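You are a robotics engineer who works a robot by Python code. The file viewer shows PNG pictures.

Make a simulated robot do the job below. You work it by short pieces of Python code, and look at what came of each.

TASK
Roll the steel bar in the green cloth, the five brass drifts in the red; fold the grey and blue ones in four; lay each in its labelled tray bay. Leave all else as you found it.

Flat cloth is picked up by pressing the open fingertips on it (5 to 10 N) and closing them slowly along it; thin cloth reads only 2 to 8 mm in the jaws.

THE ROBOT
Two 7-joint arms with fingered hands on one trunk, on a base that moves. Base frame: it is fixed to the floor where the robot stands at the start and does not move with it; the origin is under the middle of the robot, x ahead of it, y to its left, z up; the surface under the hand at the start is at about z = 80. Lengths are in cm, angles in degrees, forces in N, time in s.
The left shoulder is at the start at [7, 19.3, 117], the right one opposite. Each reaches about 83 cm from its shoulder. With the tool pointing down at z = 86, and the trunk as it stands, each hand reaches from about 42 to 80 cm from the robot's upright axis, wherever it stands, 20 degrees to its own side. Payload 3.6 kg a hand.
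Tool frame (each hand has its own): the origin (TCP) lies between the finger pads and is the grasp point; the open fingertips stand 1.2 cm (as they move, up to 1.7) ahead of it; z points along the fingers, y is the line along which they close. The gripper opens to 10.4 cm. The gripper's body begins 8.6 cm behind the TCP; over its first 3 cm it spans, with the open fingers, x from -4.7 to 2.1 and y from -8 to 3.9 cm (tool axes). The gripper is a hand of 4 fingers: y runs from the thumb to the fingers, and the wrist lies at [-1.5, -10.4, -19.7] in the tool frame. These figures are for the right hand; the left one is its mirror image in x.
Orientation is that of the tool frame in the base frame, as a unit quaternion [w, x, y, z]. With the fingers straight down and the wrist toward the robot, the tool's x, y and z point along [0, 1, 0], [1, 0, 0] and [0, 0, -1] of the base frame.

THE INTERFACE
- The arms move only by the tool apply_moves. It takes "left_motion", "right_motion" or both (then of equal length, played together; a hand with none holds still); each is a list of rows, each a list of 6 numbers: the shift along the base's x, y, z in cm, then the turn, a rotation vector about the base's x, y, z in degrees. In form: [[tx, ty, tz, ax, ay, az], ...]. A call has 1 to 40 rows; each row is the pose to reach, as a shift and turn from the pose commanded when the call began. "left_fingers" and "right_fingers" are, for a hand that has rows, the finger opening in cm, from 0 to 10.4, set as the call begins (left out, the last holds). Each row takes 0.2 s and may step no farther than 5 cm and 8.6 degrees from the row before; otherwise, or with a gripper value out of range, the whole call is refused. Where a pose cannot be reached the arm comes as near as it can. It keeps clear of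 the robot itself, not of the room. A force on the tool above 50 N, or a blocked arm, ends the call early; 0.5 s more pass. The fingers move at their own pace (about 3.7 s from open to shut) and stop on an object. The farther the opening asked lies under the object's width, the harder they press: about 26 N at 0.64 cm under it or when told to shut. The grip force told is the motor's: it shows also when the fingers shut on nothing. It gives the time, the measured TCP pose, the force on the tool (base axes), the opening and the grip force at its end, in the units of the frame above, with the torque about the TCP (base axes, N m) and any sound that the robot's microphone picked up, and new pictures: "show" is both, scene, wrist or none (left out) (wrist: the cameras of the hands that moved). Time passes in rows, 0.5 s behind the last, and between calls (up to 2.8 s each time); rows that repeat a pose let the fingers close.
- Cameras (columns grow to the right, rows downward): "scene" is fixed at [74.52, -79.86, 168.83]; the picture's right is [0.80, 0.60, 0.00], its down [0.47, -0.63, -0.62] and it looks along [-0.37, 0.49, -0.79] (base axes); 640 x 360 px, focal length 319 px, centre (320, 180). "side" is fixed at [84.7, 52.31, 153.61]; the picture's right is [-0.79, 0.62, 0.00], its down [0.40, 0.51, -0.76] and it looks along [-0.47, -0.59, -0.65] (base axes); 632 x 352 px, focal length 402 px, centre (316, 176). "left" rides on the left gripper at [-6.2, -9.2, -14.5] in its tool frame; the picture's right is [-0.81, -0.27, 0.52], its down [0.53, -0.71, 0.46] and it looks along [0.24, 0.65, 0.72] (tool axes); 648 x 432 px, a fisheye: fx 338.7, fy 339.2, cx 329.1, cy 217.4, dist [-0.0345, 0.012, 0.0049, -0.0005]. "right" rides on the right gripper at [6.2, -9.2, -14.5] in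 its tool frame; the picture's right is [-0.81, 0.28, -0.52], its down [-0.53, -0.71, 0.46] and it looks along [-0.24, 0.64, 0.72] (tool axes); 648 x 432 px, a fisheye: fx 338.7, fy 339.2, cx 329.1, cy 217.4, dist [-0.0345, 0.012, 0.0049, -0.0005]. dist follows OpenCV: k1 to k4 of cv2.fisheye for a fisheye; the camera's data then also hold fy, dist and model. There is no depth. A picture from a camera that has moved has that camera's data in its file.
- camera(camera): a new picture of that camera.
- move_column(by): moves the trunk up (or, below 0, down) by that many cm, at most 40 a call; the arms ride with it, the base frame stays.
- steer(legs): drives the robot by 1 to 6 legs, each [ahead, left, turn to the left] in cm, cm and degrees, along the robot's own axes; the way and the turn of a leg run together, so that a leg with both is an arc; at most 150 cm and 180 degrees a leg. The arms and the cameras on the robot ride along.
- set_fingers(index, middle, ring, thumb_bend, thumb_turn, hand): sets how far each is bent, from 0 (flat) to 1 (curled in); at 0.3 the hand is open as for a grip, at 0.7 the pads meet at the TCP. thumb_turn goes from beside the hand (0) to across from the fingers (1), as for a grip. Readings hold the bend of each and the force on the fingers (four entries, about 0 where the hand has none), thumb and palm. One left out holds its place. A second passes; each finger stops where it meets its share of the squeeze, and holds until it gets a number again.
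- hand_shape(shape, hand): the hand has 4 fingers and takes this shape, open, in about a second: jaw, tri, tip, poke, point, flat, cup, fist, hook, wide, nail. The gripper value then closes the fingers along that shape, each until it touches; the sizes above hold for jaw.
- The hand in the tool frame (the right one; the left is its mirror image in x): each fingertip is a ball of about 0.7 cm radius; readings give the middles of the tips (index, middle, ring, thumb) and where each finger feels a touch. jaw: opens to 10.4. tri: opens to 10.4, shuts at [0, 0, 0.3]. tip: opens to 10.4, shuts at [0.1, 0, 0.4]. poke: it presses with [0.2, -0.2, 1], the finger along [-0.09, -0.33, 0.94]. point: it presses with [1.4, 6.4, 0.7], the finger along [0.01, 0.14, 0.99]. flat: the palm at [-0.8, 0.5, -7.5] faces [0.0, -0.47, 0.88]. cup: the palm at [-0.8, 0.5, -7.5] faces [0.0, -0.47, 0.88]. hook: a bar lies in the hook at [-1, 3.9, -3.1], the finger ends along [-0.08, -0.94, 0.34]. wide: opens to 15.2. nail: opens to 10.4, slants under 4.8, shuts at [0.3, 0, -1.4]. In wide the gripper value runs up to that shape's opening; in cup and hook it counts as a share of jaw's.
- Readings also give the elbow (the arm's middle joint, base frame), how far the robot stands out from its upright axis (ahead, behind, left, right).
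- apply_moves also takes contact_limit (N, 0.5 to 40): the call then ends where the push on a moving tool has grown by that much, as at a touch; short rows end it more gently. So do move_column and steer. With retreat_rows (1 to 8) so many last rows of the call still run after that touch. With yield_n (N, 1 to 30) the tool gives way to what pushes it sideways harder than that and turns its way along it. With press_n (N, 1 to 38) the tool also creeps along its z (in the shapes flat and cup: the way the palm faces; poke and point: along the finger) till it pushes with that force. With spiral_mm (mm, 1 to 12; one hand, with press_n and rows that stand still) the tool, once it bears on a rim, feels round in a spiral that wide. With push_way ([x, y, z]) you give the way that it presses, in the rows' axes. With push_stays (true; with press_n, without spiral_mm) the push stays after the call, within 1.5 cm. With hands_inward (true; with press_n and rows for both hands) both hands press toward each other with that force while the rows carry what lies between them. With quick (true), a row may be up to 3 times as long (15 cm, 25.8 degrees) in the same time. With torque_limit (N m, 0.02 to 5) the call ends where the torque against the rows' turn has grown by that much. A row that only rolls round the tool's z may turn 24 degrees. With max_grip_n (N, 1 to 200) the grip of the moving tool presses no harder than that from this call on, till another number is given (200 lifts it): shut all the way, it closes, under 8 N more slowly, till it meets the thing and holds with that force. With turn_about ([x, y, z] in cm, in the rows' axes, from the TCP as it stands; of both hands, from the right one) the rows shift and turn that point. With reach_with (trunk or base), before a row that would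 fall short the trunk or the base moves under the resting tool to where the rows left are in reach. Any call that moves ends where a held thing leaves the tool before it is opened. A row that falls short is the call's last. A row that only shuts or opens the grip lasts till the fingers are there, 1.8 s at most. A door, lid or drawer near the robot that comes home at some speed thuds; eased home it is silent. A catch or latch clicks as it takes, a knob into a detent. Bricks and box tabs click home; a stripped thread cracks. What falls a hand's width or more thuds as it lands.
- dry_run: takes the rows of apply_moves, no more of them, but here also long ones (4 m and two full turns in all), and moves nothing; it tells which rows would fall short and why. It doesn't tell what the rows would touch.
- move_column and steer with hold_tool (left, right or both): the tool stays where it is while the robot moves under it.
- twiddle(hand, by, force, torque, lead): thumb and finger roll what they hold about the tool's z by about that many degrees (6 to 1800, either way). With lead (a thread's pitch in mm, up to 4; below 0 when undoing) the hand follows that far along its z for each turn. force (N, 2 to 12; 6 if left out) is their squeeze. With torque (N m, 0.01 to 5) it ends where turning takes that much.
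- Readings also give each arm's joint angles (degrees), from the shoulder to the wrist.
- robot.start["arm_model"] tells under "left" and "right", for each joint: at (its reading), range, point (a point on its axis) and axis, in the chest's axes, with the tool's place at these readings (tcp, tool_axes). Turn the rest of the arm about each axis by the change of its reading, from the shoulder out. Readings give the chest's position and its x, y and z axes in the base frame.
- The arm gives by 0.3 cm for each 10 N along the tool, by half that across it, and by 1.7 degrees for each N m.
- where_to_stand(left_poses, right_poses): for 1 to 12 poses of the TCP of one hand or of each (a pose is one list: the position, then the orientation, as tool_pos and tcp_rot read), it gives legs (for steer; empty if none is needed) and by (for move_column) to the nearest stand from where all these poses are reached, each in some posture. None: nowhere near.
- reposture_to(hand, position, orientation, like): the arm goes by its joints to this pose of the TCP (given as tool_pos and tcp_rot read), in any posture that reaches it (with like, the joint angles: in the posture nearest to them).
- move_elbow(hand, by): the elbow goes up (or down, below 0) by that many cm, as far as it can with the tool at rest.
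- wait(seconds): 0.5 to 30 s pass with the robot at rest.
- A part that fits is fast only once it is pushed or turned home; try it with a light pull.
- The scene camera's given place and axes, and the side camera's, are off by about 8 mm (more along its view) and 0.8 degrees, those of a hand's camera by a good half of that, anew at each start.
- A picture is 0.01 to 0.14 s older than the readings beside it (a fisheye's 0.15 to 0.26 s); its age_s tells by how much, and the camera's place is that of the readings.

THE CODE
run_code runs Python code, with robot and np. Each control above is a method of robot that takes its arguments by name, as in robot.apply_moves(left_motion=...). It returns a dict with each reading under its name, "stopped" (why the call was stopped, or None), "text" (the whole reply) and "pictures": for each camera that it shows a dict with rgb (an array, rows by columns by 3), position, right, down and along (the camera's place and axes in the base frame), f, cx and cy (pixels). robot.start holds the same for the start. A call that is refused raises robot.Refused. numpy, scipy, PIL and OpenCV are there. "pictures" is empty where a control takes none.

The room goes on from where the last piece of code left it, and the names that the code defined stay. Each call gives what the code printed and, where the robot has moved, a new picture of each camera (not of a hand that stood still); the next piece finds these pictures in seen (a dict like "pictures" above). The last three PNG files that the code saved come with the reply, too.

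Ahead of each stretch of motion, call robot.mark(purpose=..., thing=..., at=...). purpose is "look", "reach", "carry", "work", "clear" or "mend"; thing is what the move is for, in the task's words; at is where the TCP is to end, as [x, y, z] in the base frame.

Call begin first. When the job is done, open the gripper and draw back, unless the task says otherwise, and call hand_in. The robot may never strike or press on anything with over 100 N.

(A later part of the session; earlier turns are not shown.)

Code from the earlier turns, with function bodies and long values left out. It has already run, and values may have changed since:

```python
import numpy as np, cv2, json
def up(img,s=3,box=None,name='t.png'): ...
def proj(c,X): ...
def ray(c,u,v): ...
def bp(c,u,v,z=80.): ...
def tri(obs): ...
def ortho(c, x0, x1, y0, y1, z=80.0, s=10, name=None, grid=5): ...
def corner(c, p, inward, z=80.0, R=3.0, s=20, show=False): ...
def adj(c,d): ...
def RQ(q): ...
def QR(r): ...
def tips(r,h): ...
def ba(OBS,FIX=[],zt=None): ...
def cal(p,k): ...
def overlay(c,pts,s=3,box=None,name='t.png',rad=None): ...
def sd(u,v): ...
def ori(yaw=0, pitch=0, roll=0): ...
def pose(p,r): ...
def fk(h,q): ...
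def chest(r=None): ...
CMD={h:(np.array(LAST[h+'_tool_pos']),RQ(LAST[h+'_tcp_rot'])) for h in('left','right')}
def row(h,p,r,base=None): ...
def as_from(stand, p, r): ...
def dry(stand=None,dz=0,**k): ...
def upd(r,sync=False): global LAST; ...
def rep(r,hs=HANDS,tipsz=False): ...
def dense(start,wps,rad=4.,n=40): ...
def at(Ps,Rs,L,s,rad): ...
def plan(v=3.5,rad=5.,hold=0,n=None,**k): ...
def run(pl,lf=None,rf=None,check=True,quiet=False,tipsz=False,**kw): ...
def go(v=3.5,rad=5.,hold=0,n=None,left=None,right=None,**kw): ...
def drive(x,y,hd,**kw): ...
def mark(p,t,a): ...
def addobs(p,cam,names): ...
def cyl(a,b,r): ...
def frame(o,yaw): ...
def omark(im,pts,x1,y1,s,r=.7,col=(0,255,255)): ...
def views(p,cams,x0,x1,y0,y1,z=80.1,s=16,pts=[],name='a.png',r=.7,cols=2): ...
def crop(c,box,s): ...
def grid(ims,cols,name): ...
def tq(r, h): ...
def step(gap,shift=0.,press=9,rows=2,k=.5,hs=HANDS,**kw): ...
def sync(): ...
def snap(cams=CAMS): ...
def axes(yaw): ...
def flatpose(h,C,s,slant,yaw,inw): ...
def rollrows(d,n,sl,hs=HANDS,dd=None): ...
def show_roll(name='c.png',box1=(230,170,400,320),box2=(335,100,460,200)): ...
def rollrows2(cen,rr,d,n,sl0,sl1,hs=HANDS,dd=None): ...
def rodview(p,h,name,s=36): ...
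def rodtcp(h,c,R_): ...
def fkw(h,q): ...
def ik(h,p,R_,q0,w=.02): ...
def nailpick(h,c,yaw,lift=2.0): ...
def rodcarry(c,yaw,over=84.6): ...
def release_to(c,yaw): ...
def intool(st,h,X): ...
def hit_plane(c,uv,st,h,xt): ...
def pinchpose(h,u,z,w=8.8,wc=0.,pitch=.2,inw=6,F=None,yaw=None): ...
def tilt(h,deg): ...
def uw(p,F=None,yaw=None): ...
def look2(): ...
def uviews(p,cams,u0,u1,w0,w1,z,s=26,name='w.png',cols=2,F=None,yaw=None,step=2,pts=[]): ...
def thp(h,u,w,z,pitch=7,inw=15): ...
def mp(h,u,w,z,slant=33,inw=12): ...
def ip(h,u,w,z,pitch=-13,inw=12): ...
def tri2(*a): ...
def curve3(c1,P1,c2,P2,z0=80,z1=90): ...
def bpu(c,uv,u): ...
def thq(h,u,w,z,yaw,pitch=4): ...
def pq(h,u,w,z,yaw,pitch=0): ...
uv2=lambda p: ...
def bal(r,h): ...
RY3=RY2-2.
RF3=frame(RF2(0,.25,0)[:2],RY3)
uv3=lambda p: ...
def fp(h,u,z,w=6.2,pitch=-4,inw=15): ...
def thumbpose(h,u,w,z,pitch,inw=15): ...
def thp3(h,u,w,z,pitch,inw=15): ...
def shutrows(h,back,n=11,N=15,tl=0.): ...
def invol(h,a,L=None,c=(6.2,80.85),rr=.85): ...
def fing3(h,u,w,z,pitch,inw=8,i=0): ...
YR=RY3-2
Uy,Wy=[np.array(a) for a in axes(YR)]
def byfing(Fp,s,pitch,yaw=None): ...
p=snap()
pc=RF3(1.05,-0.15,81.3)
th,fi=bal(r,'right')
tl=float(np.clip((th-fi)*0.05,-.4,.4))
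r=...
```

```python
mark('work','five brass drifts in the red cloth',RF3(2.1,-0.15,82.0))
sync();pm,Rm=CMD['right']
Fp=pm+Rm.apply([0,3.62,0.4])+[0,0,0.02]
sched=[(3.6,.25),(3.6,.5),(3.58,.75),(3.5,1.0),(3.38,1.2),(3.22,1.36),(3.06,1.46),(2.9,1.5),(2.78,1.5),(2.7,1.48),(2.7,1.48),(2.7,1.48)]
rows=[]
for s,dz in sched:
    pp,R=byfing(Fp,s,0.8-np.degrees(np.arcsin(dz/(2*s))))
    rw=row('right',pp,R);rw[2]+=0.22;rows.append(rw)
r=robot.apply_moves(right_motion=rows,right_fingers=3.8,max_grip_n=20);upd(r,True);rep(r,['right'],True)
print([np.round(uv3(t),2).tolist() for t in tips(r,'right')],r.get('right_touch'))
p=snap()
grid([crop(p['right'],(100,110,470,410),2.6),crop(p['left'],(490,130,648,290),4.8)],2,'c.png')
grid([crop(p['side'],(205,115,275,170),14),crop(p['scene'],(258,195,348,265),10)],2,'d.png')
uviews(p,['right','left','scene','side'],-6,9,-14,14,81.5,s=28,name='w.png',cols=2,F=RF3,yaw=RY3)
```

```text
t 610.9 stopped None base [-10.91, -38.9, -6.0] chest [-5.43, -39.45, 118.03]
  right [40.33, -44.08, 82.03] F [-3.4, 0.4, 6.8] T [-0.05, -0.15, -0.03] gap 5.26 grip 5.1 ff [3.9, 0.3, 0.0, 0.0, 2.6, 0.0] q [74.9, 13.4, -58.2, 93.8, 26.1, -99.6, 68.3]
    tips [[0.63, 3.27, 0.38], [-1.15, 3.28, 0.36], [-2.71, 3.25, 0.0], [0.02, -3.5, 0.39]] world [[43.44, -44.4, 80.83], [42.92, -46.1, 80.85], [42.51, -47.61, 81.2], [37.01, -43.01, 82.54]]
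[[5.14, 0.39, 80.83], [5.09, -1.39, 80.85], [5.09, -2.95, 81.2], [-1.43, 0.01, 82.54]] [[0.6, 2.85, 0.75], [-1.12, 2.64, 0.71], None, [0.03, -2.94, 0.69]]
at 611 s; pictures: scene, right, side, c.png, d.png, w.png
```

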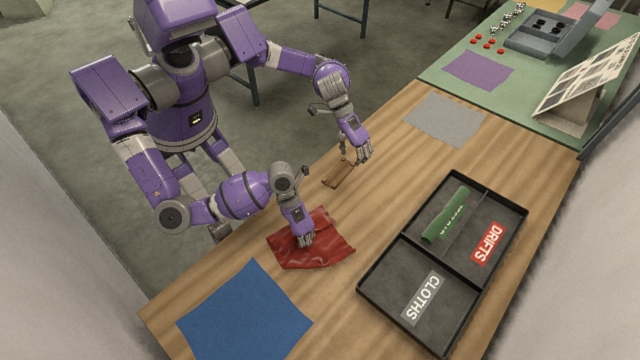

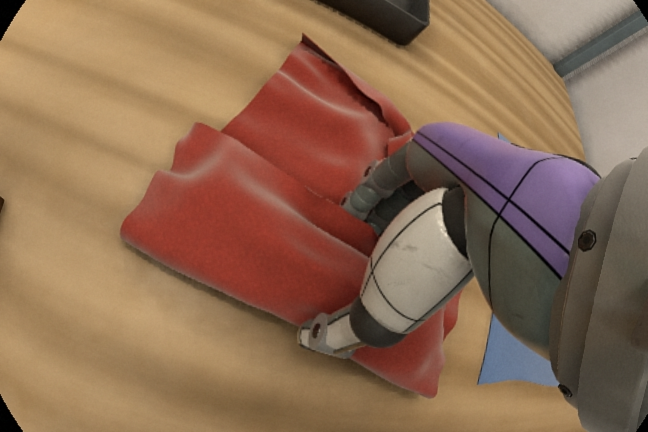

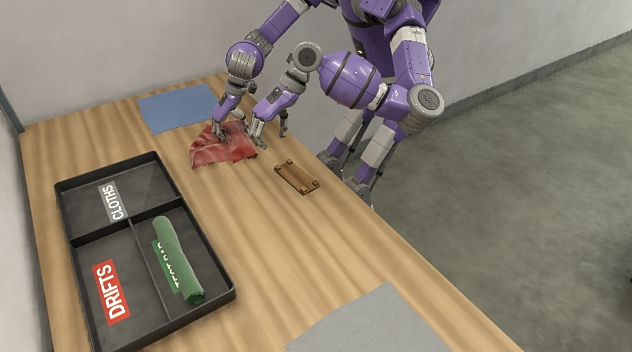

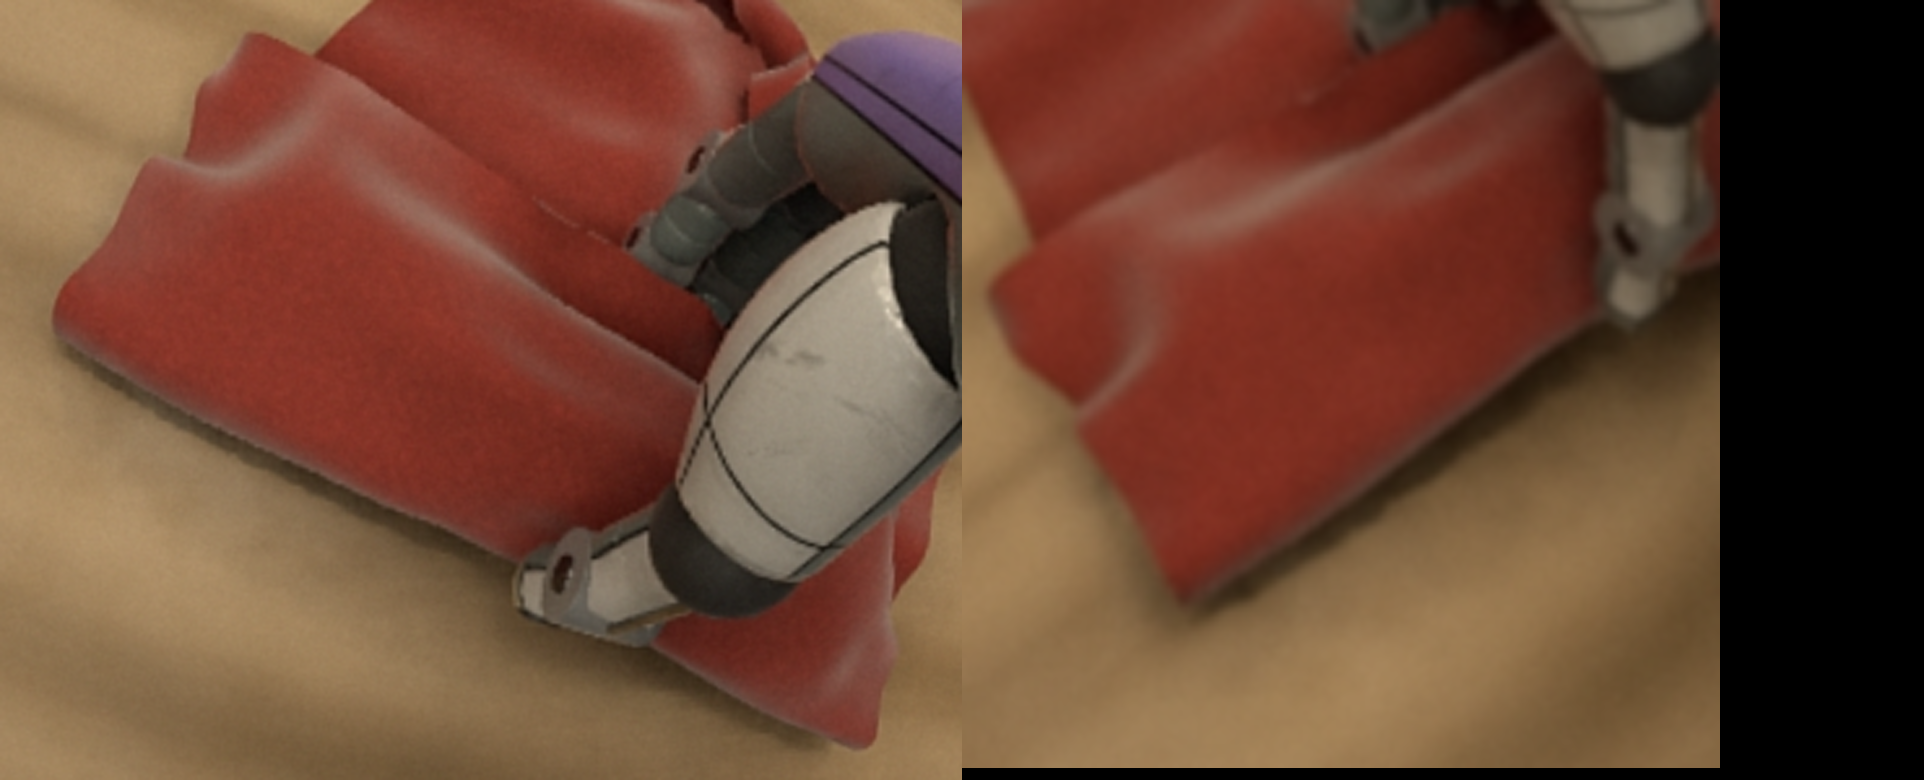

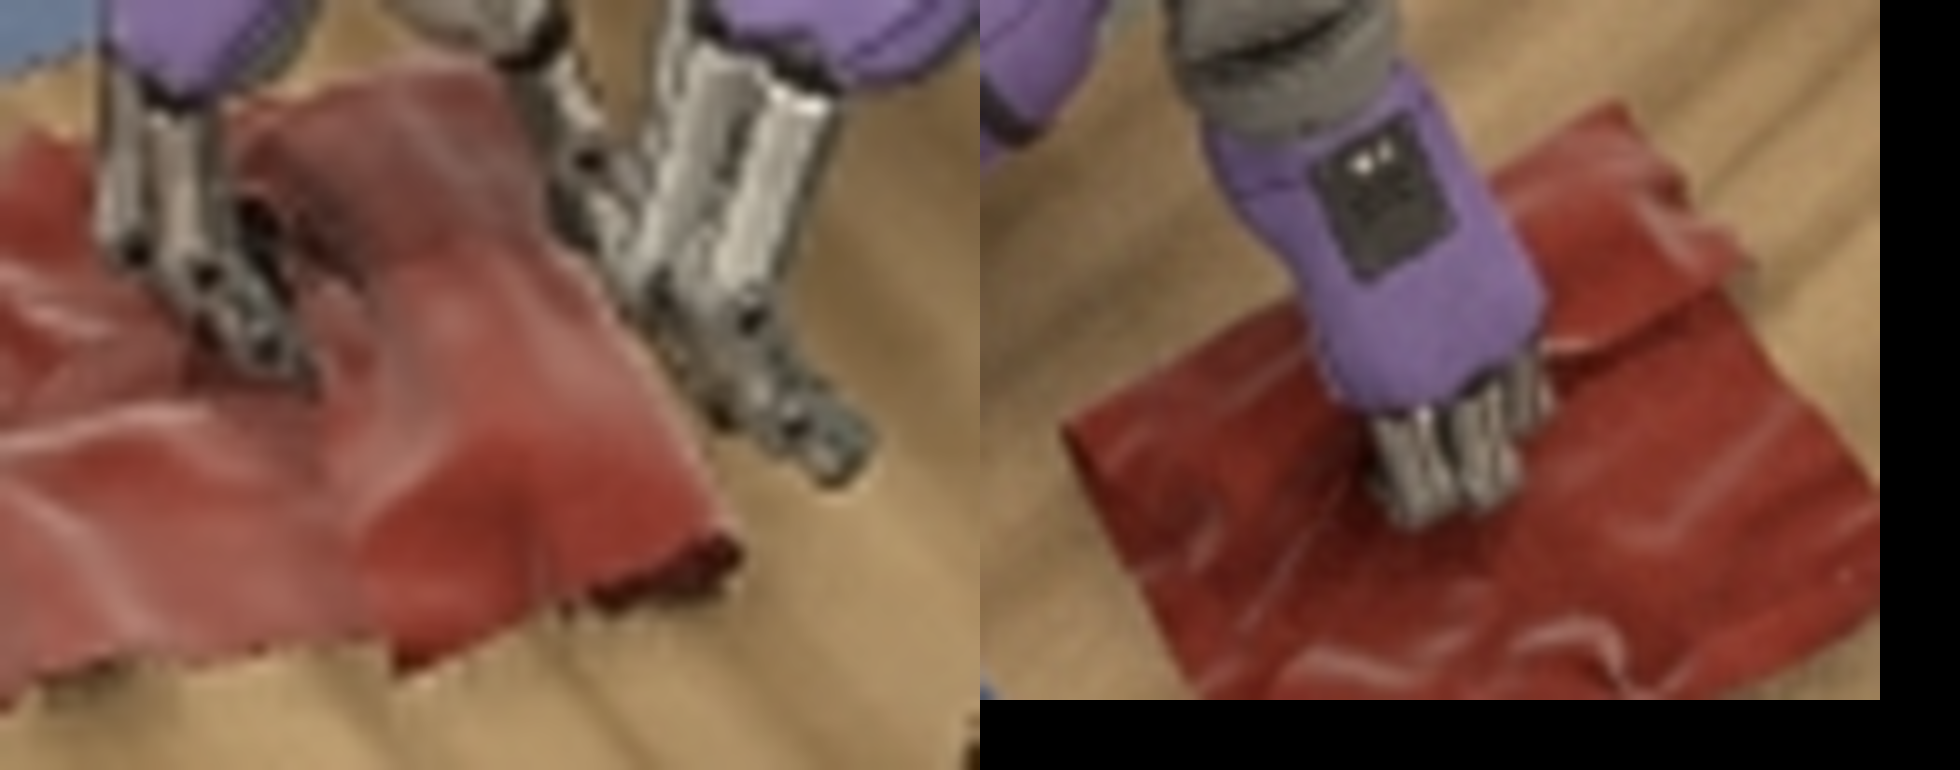

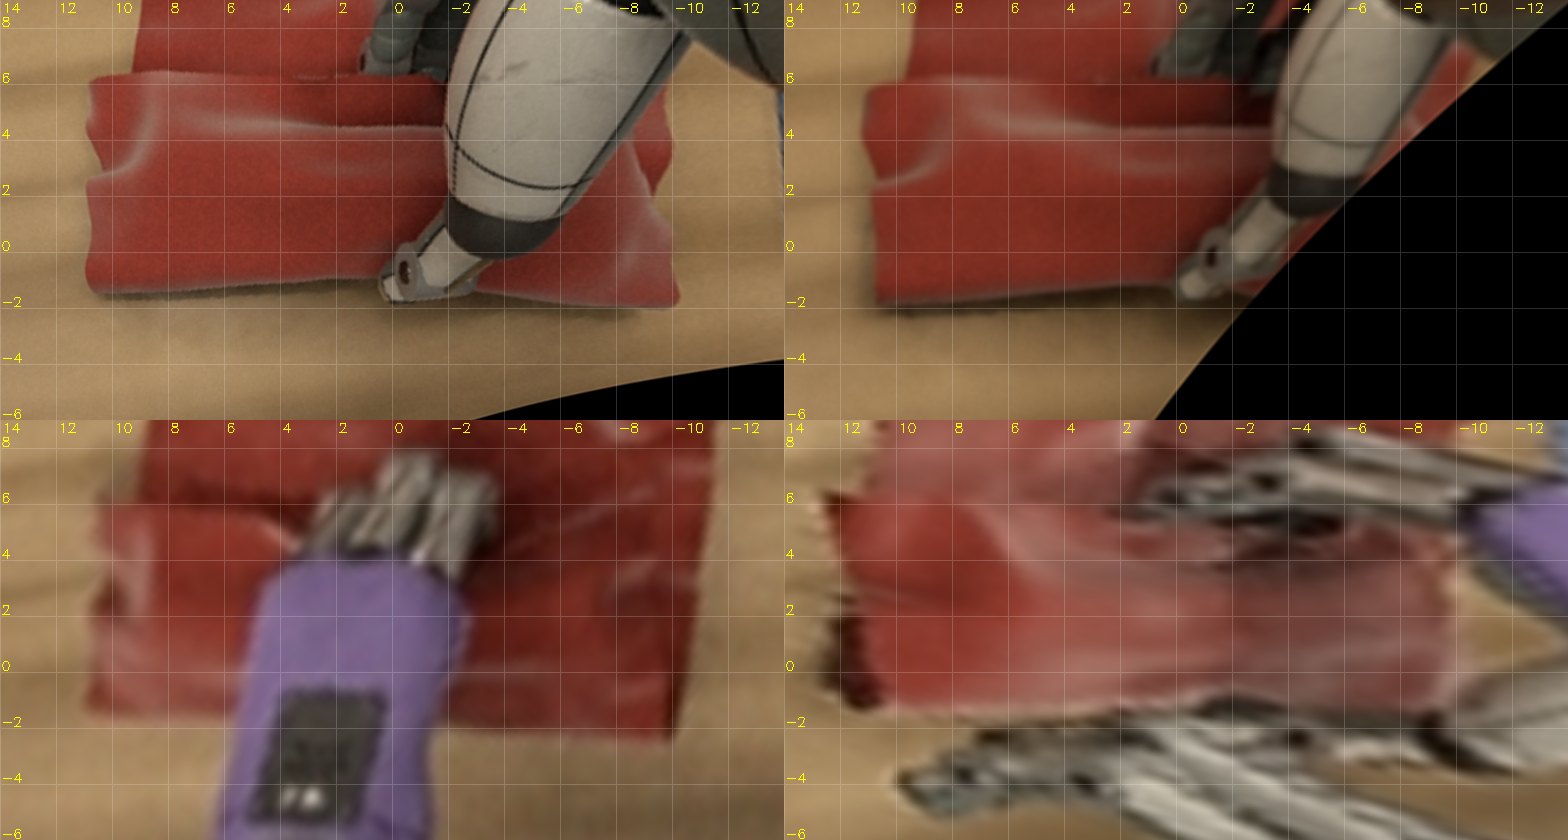

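```python
pm,Rm=CMD['right']
Fp=pm+Rm.apply([0,3.28,0.38])
th0=-np.degrees(np.arcsin(-Rm.apply([0,1,0])[2]));print(th0)
sched=[(3.28,-17),(3.25,-19),(3.18,-21),(3.08,-23),(2.95,-24.5),(2.85,-25.5),(2.8,-25.8),(2.8,-25.8),(2.8,-25.8)]
rows=[]
for s,th in sched:
    R=ori(YR,th);pp=Fp-R.apply([0,s,0.38]);rw=row('right',pp,R);rw[2]+=0.14;rows.append(rw)
r=robot.apply_moves(right_motion=rows);upd(r,True);rep(r,['right'],True)
print([np.round(uv3(t),2).tolist() for t in tips(r,'right')],r.get('right_touch'))
p=snap()
grid([crop(p['right'],(100,110,470,410),2.6),crop(p['left'],(490,130,648,290),4.8)],2,'c.png')
grid([crop(p['side'],(205,115,275,170),14),crop(p['scene'],(258,195,348,265),10)],2,'d.png')
uviews(p,['right','left','scene','side'],-6,9,-14,14,81.5,s=28,name='w.png',cols=2,F=RF3,yaw=RY3)
```

```text
-14.734566937942358
t 612.4 stopped stopped in row 5 (right hand): the held thing left the tool; the commanded pose is now the measured one base [-10.91, -38.9, -6.0] chest [-5.36, -39.47, 118.04]
  right [40.87, -44.27, 82.32] F [0.1, -0.4, 0.1] T [-0.07, -0.13, -0.02] gap 3.74 grip 0.1 ff [0.9, 0.1, 0.0, 0.1, 0.0, 0.1] q [79.7, 12.0, -57.3, 84.3, 37.4, -99.8, 64.8]
    tips [[0.66, 2.61, 0.42], [-1.12, 2.8, 0.39], [-2.69, 3.0, -0.01], [0.0, -2.1, 0.09]] world [[43.16, -44.31, 80.85], [42.8, -46.06, 80.8], [42.66, -47.66, 81.09], [39.01, -43.68, 83.11]]
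[[4.84, 0.41, 80.85], [4.96, -1.38, 80.8], [5.25, -2.96, 81.09], [0.67, -0.1, 83.11]] [[0.52, 2.02, 0.82], None, None, None]
at 613 s; pictures: scene, right, side, c.png, d.png, w.png
```

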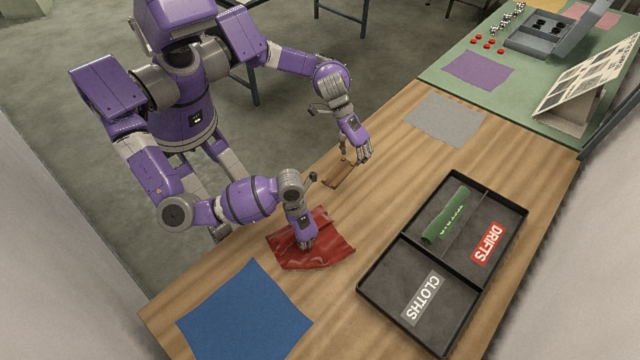

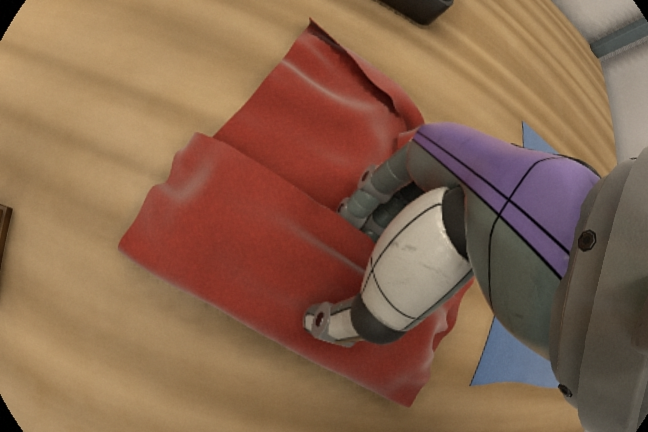

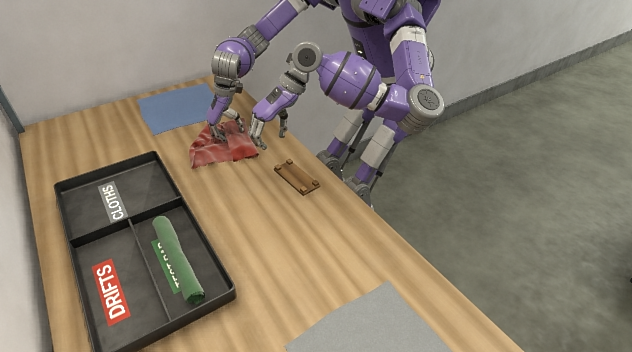

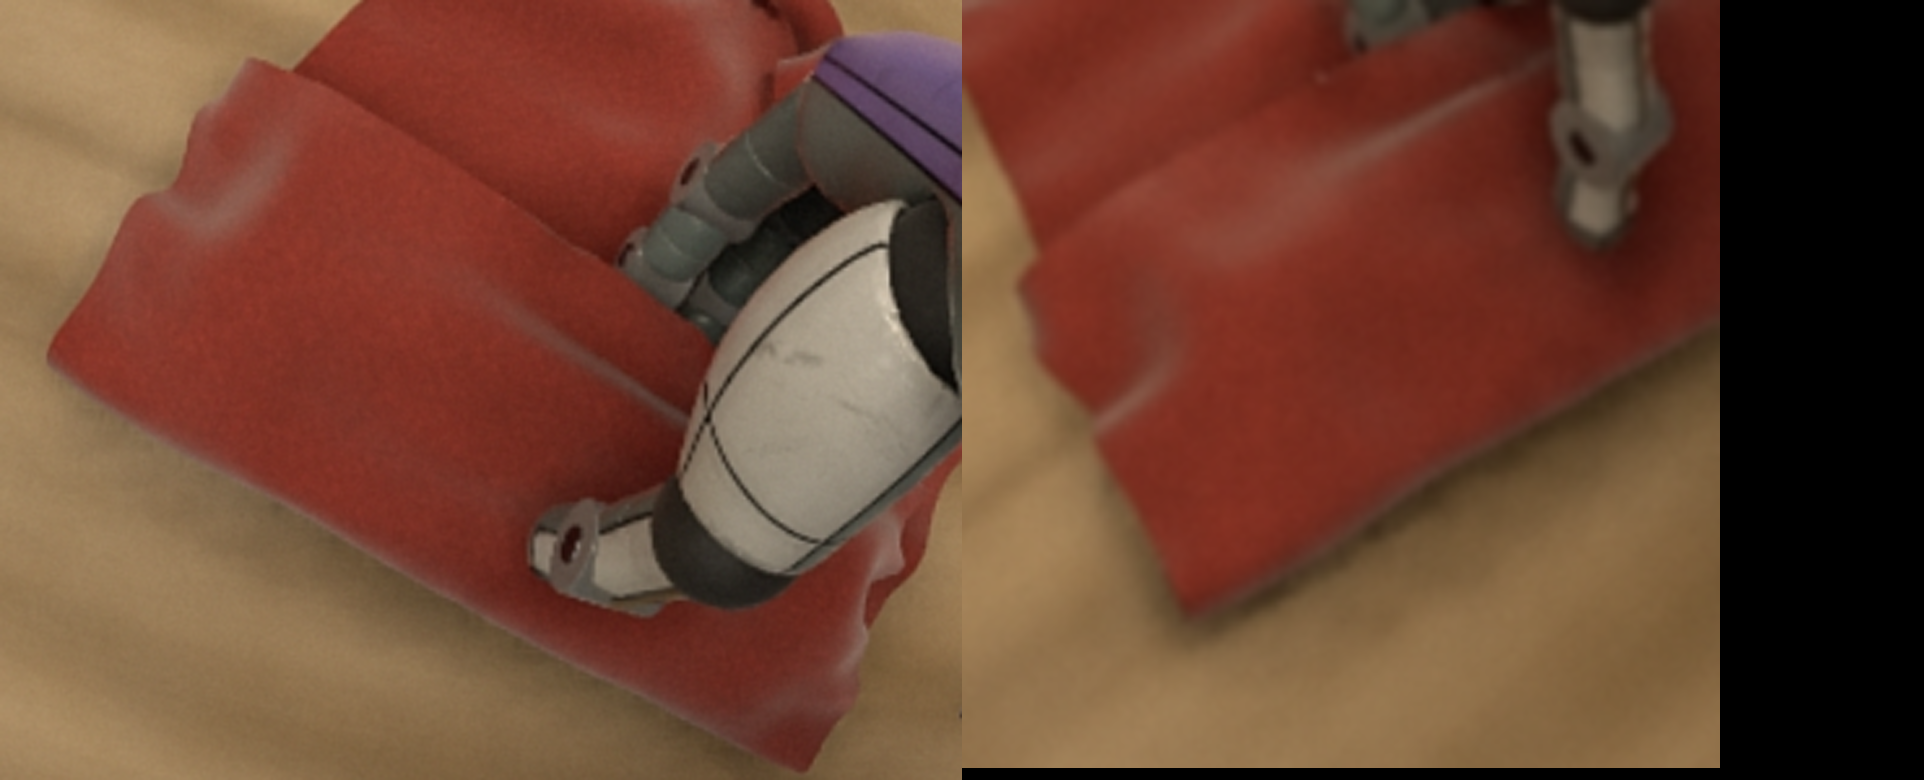

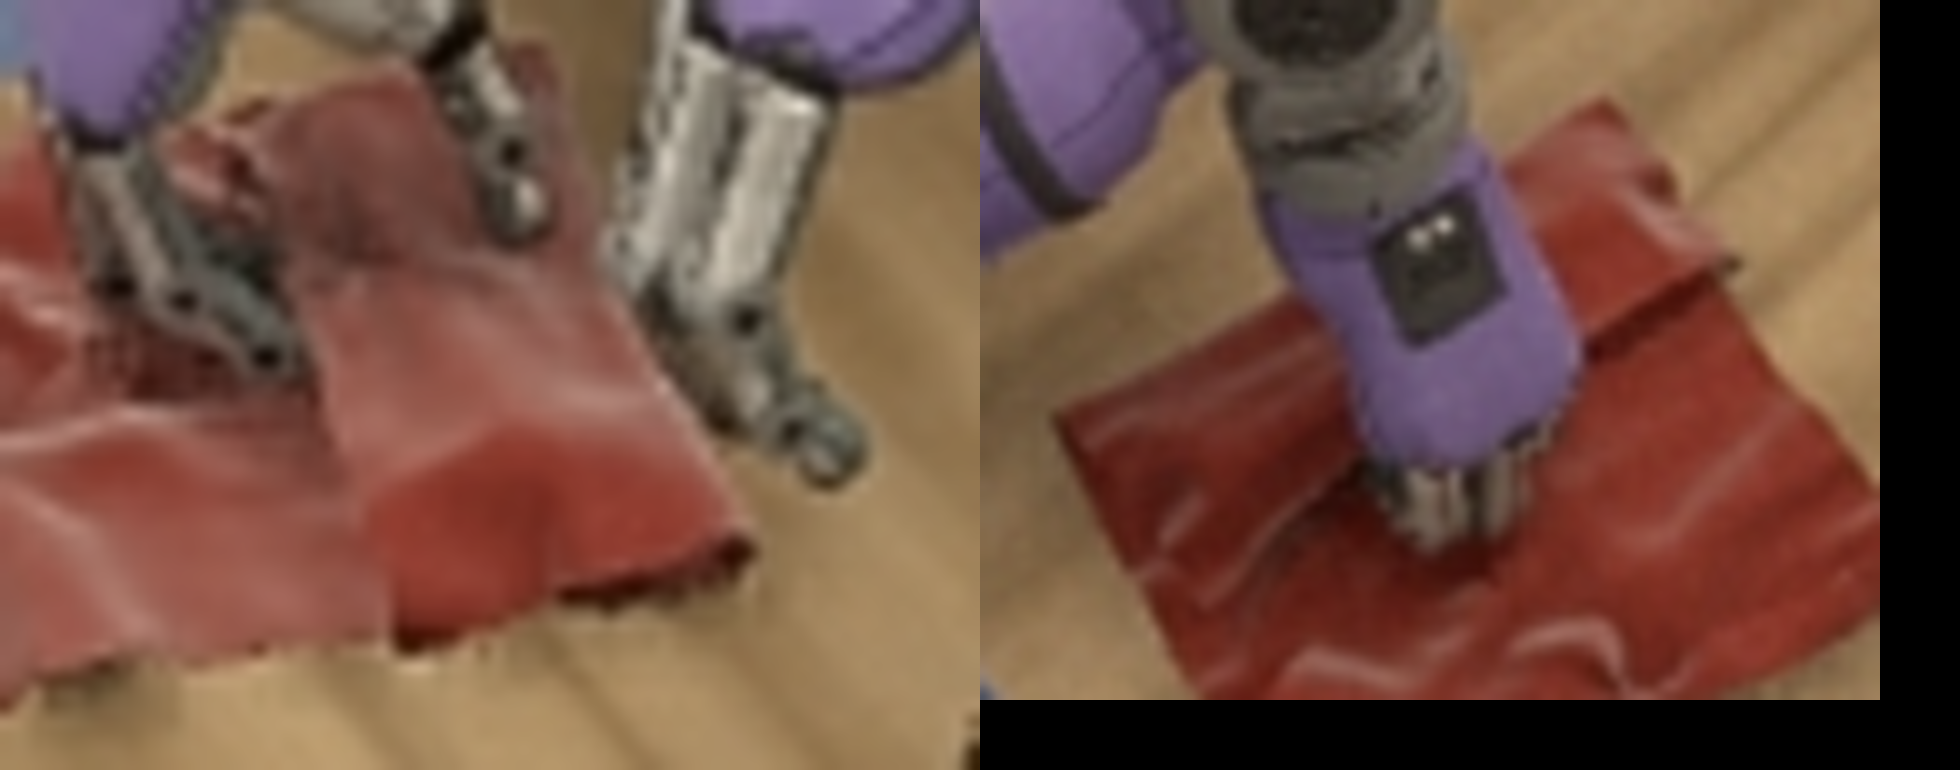

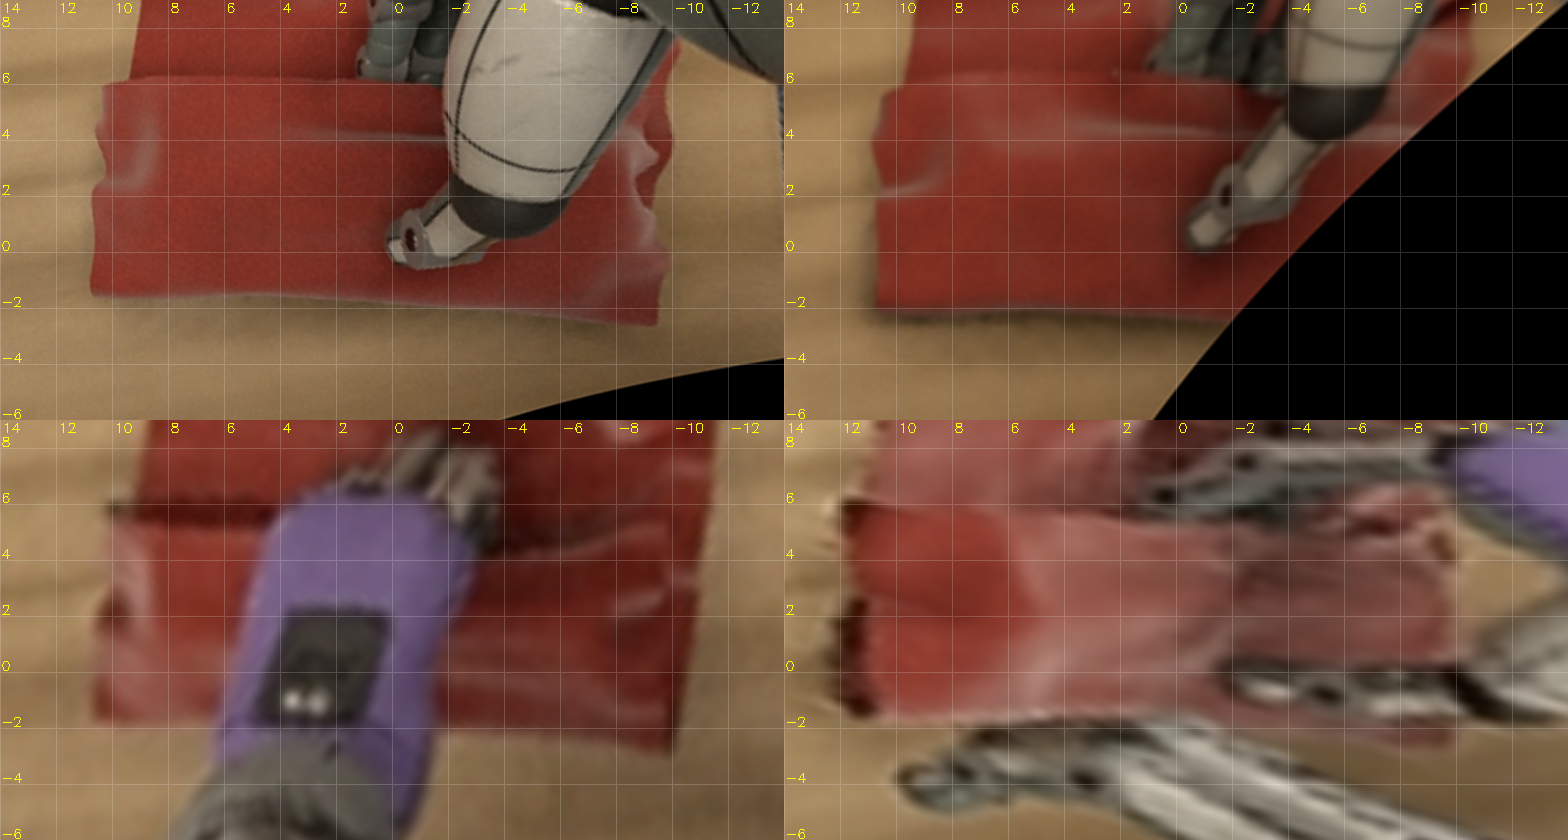

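```python
mark('reach','red cloth',RF3(10.5,-5.5,86))
pm,Rm=CMD['right']
r=go(right=[(pm+2.2*Uy+[0,0,1.5],Rm),(pm+4.5*Uy+[0,0,3.6],ori(YR,-12)),(RF3(10.5,-5.5,86.2),ori(RY3+2,0))],
     left=[(RF3(3,18,93),ori(RY3,0)),(RF3(9,14.5,91),ori(RY3-5,0)),(RF3(15,11.5,88.5),ori(RY3-10,0))],v=2.6,rad=2,rf=4.2,lf=3.2,max_grip_n=12,tipsz=True)
p=snap()
uviews(p,['right','left','scene','side'],-4,21,-14,14,80.5,s=24,name='w.png',cols=2,F=RF3,yaw=RY3)
grid([crop(p['right'],(60,120,450,432),2.3),crop(p['left'],(250,120,648,432),2.3)],2,'c.png')
```

```text
t 615.6 stopped None base [-10.91, -38.89, -6.0] chest [-5.35, -39.45, 118.0]
  left [55.87, -36.3, 88.49] F [0.3, 0.2, 0.4] T [0.0, 0.06, -0.02] gap 3.17 grip 0.1 ff [0.0, 0.0, 0.0, 0.0, 0.0, 0.1] q [82.5, 21.7, -45.0, 77.4, 39.2, -71.9, 16.7]
    tips [[-0.64, 2.38, 0.49], [1.11, 2.34, 0.39], [2.79, 2.31, -0.06], [-0.02, -2.44, 0.29]] world [[57.75, -37.89, 87.99], [58.46, -36.29, 88.09], [59.15, -34.76, 88.55], [53.65, -35.28, 88.21]]
  right [47.06, -51.51, 86.2] F [-0.2, 0.0, -0.1] T [-0.02, -0.04, -0.01] gap 4.25 grip 0.0 ff [0.0, 0.0, 0.0, 0.0, 0.0, 0.1] q [82.6, 25.1, -62.6, 96.5, 25.0, -87.2, 64.9]
    tips [[0.58, 2.89, 0.4], [-1.12, 2.8, 0.39], [-2.73, 2.82, -0.01], [0.07, -2.88, 0.29]] world [[50.01, -51.63, 85.8], [49.52, -53.26, 85.81], [49.16, -54.83, 86.21], [44.28, -50.76, 85.91]]
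at 616 s; pictures: scene, right, left, side, w.png, c.png
```

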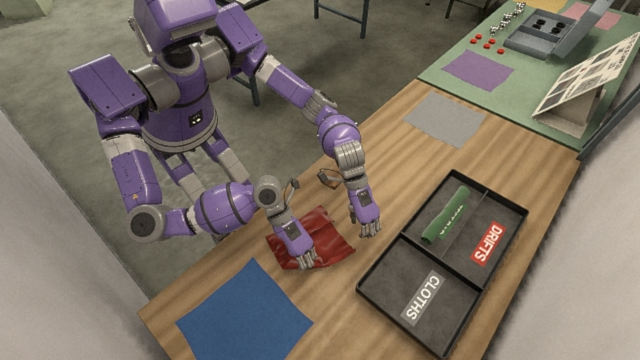

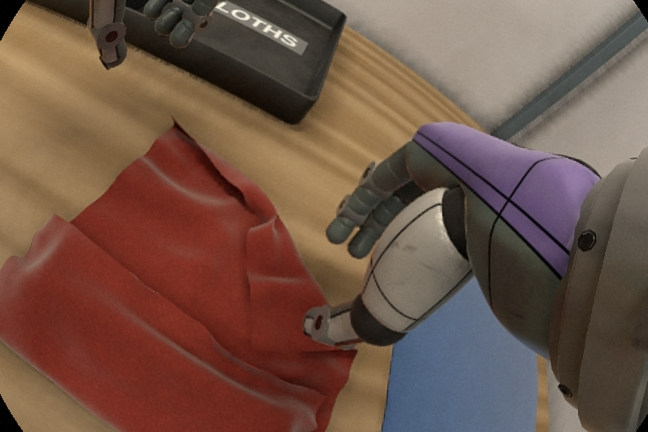

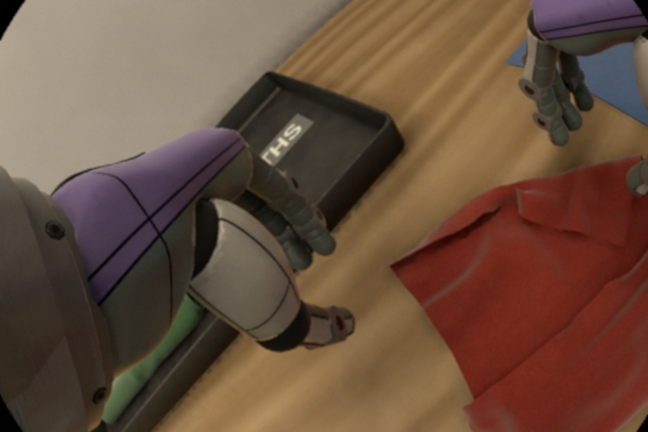

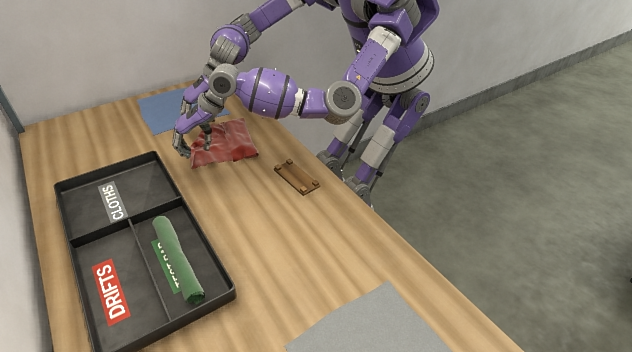

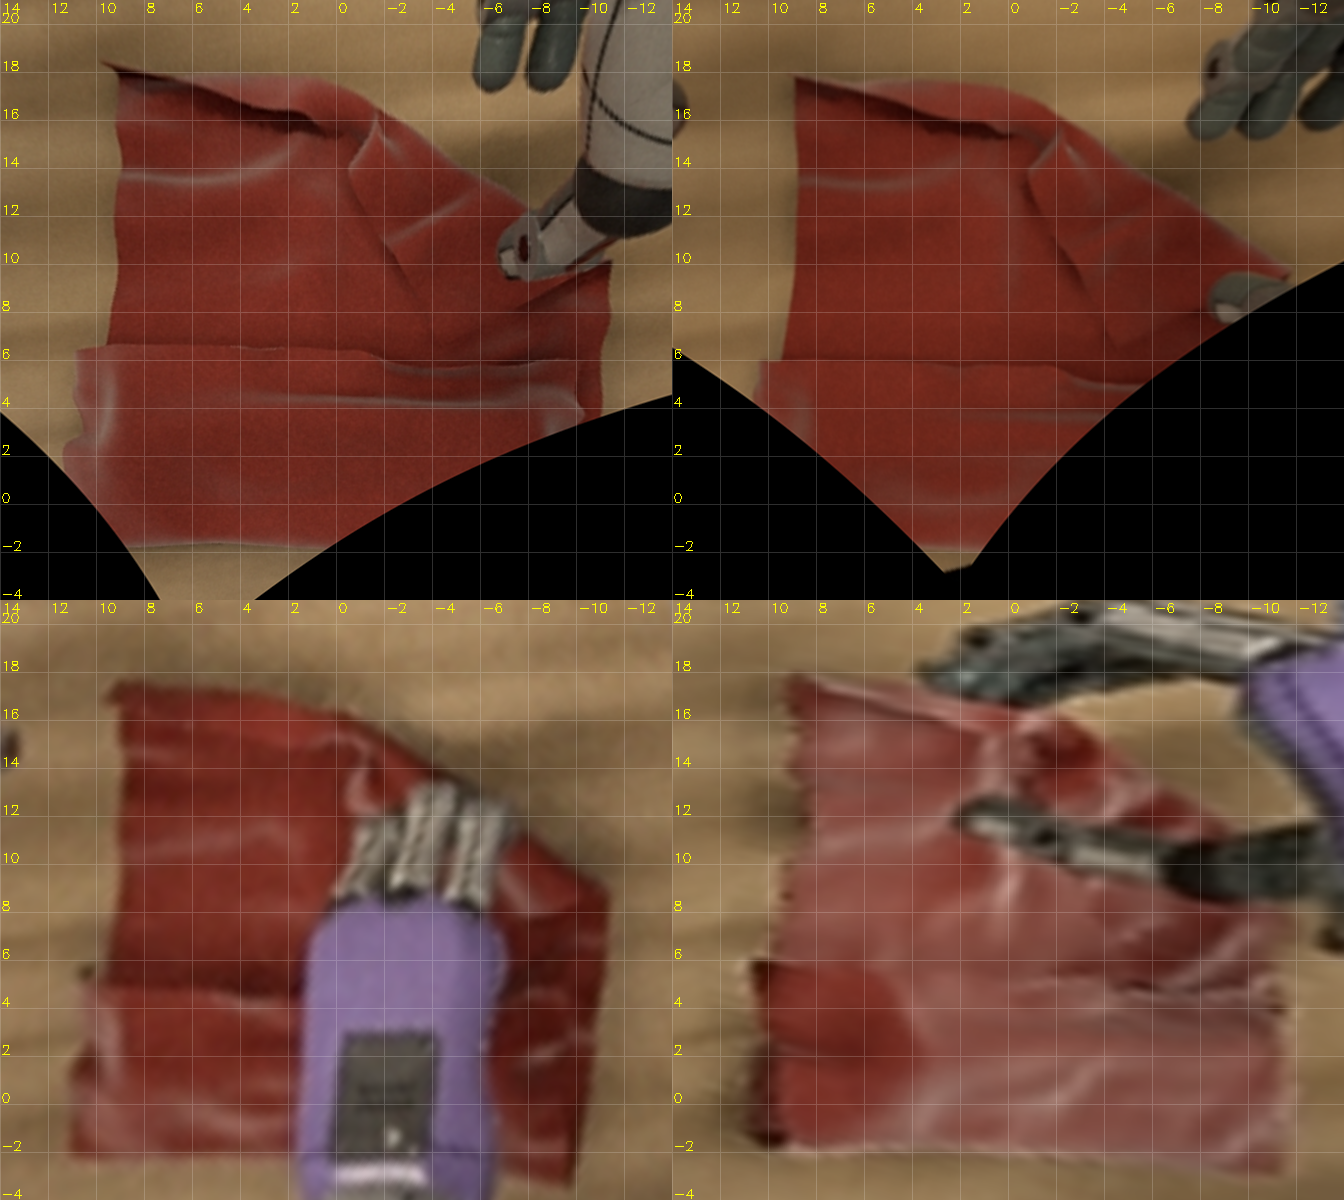

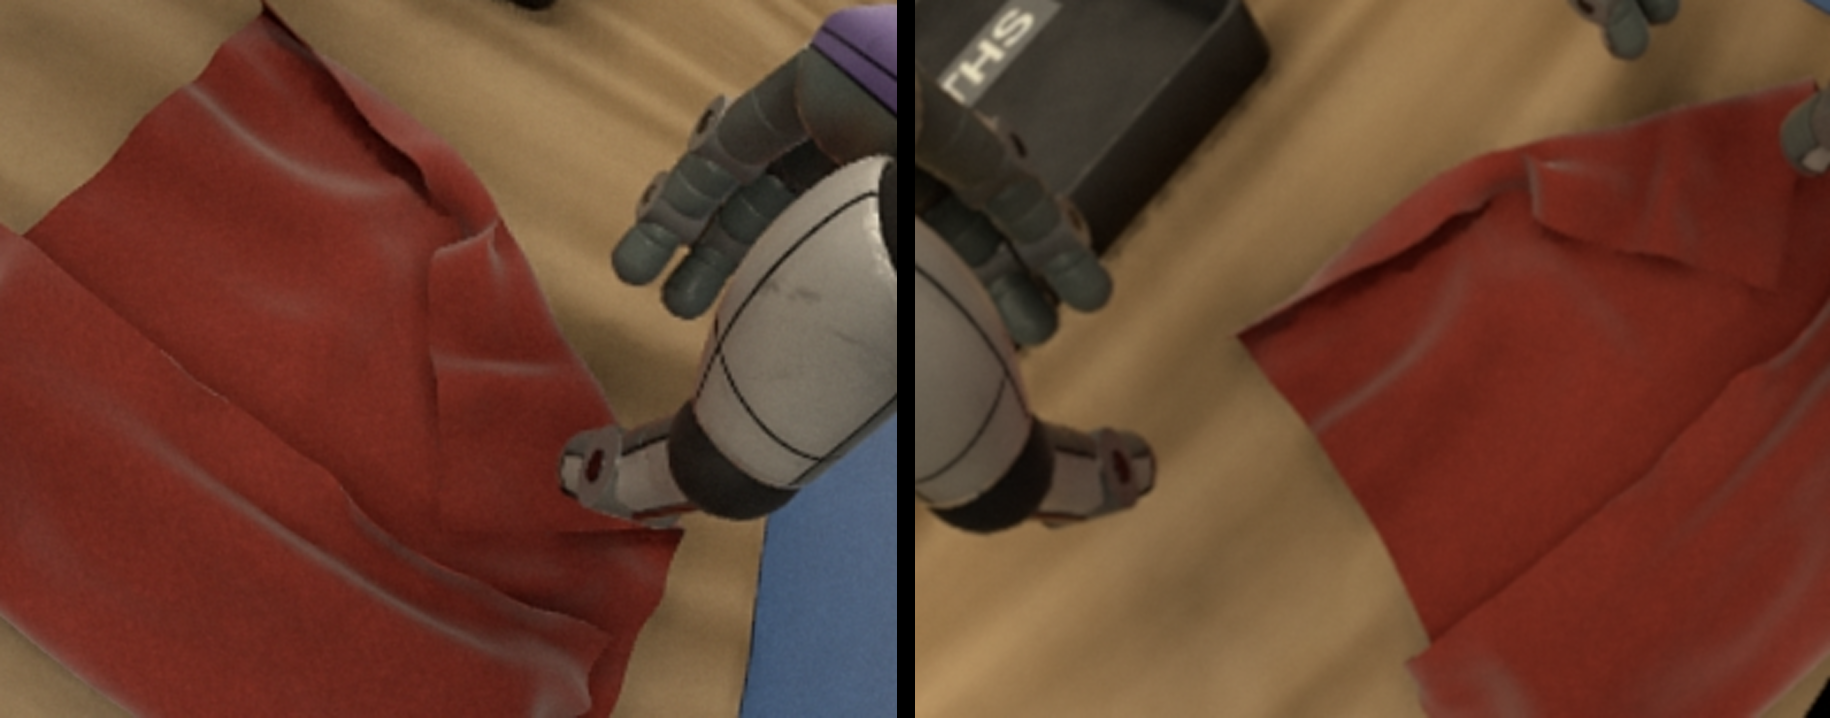

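```python
Rw=ori(RY3-8,0.5)
pw=RF3(7.5,-4.85,0)+Rw.apply([0,2.25,0]);pw[2]=81.42
mark('reach','red cloth',pw)
r=go(right=[(pw+[0,0,2],Rw),(pw,Rw)],v=1.3,rad=1,rf=3.0,check=False,quiet=True)
r=robot.apply_moves(right_motion=[[0]*6]*4,press_n=6,push_way=[0,0,-1]);upd(r);rep(r,['right'],True);print(bal(r,'right'))
print([np.round(uv3(t),2).tolist() for t in tips(r,'right')])
p=snap()
uviews(p,['right','left'],0,20,-14,6,80.3,s=36,name='w.png',cols=2,F=RF3,yaw=RY3,pts=list(tips(r,'right')))
```

```text
t 618.6 stopped None base [-10.91, -38.9, -6.0] chest [-5.39, -39.45, 118.0]
  right [46.38, -50.9, 81.3] F [-0.5, 0.4, 5.5] T [0.01, 0.07, -0.02] gap 2.95 grip 0.1 ff [0.0, 0.1, 0.0, 0.0, 0.0, 0.0] q [77.7, 20.9, -64.2, 91.7, 16.7, -88.8, 74.7]
    tips [[0.61, 2.14, 0.37], [-1.07, 2.18, 0.31], [-2.72, 2.28, 0.0], [-0.04, -2.3, 0.32]] world [[48.59, -51.19, 80.94], [47.95, -52.75, 81.0], [47.39, -54.3, 81.3], [44.26, -50.02, 80.97]]
(np.float64(5.2), np.float64(0.3))
[[11.91, -4.78, 80.94], [11.71, -6.45, 81.0], [11.58, -8.1, 81.3], [7.42, -4.8, 80.97]]
at 619 s; pictures: scene, right, side, w.png
```

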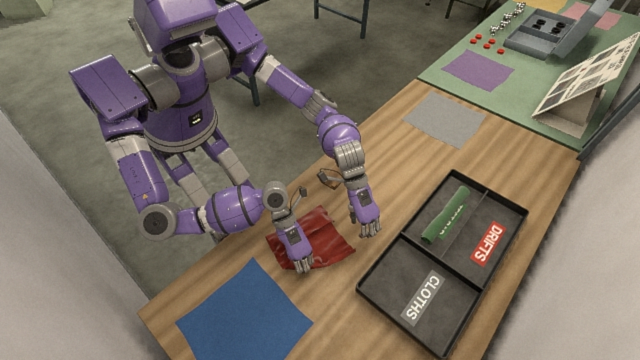

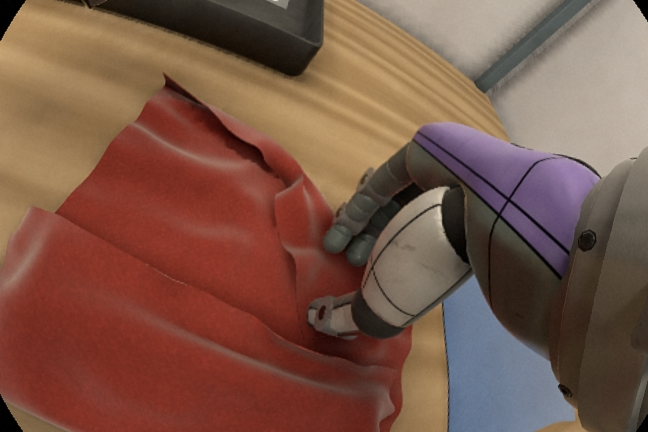

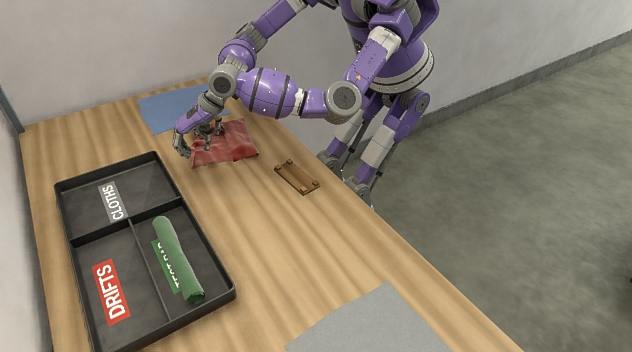

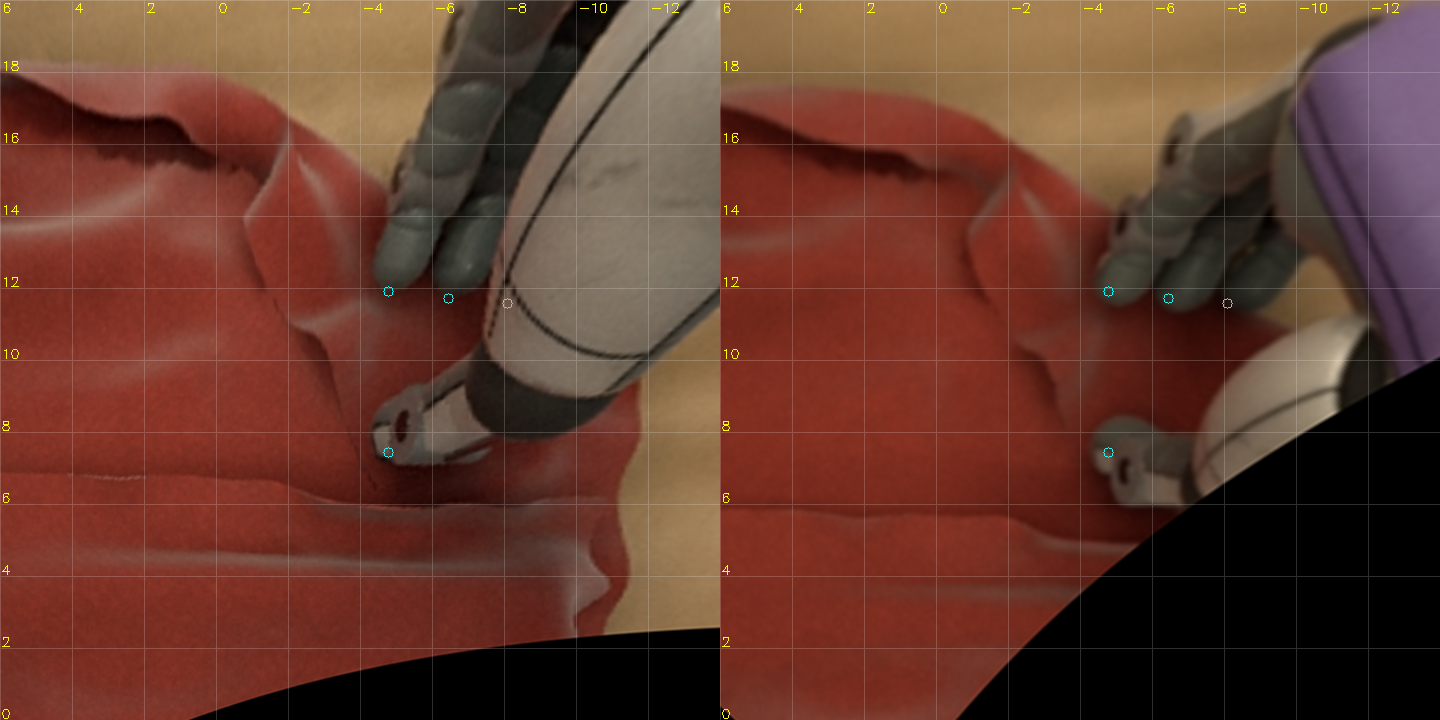

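```python
r=robot.apply_moves(right_motion=[[0,0,0,*tilt('right',0.7)]]*3,press_n=5.5,push_way=[0,0,-1]);upd(r);print(bal(r,'right'))
th,fi=bal(r,'right');tl=float(np.clip((th-fi)*0.1,-.3,.5))
r=robot.apply_moves(right_motion=shutrows('right',-1.3,n=7,N=11,tl=tl),right_fingers=0,max_grip_n=12,press_n=5,push_way=[0,0,-1]);upd(r,True);rep(r,['right'],True);print(bal(r,'right'))
p=snap()
grid([crop(p['right'],(150,100,450,432),2.6),crop(p['left'],(400,60,648,330),3.2)],2,'c.png')
```

```text
(np.float64(-0.4), np.float64(3.1))
t 622.8 stopped None base [-10.91, -38.9, -6.0] chest [-5.39, -39.45, 118.0]
  right [47.56, -51.39, 81.19] F [-0.4, 1.1, 5.7] T [-0.02, -0.09, 0.0] gap 0.54 grip 12.1 ff [0.0, 0.0, 0.0, 0.0, 0.0, 0.0] q [78.3, 20.4, -63.5, 88.7, 17.3, -86.8, 73.2]
    tips [[0.56, 0.66, 0.21], [-1.13, 0.64, 0.23], [-2.88, 0.41, 0.04], [0.05, -0.48, 0.14]] world [[48.39, -51.14, 80.98], [47.7, -52.68, 80.96], [46.79, -54.2, 81.14], [47.14, -51.15, 81.05]]
(np.float64(-0.8), np.float64(6.5))
at 623 s; pictures: scene, right, side, c.png
```

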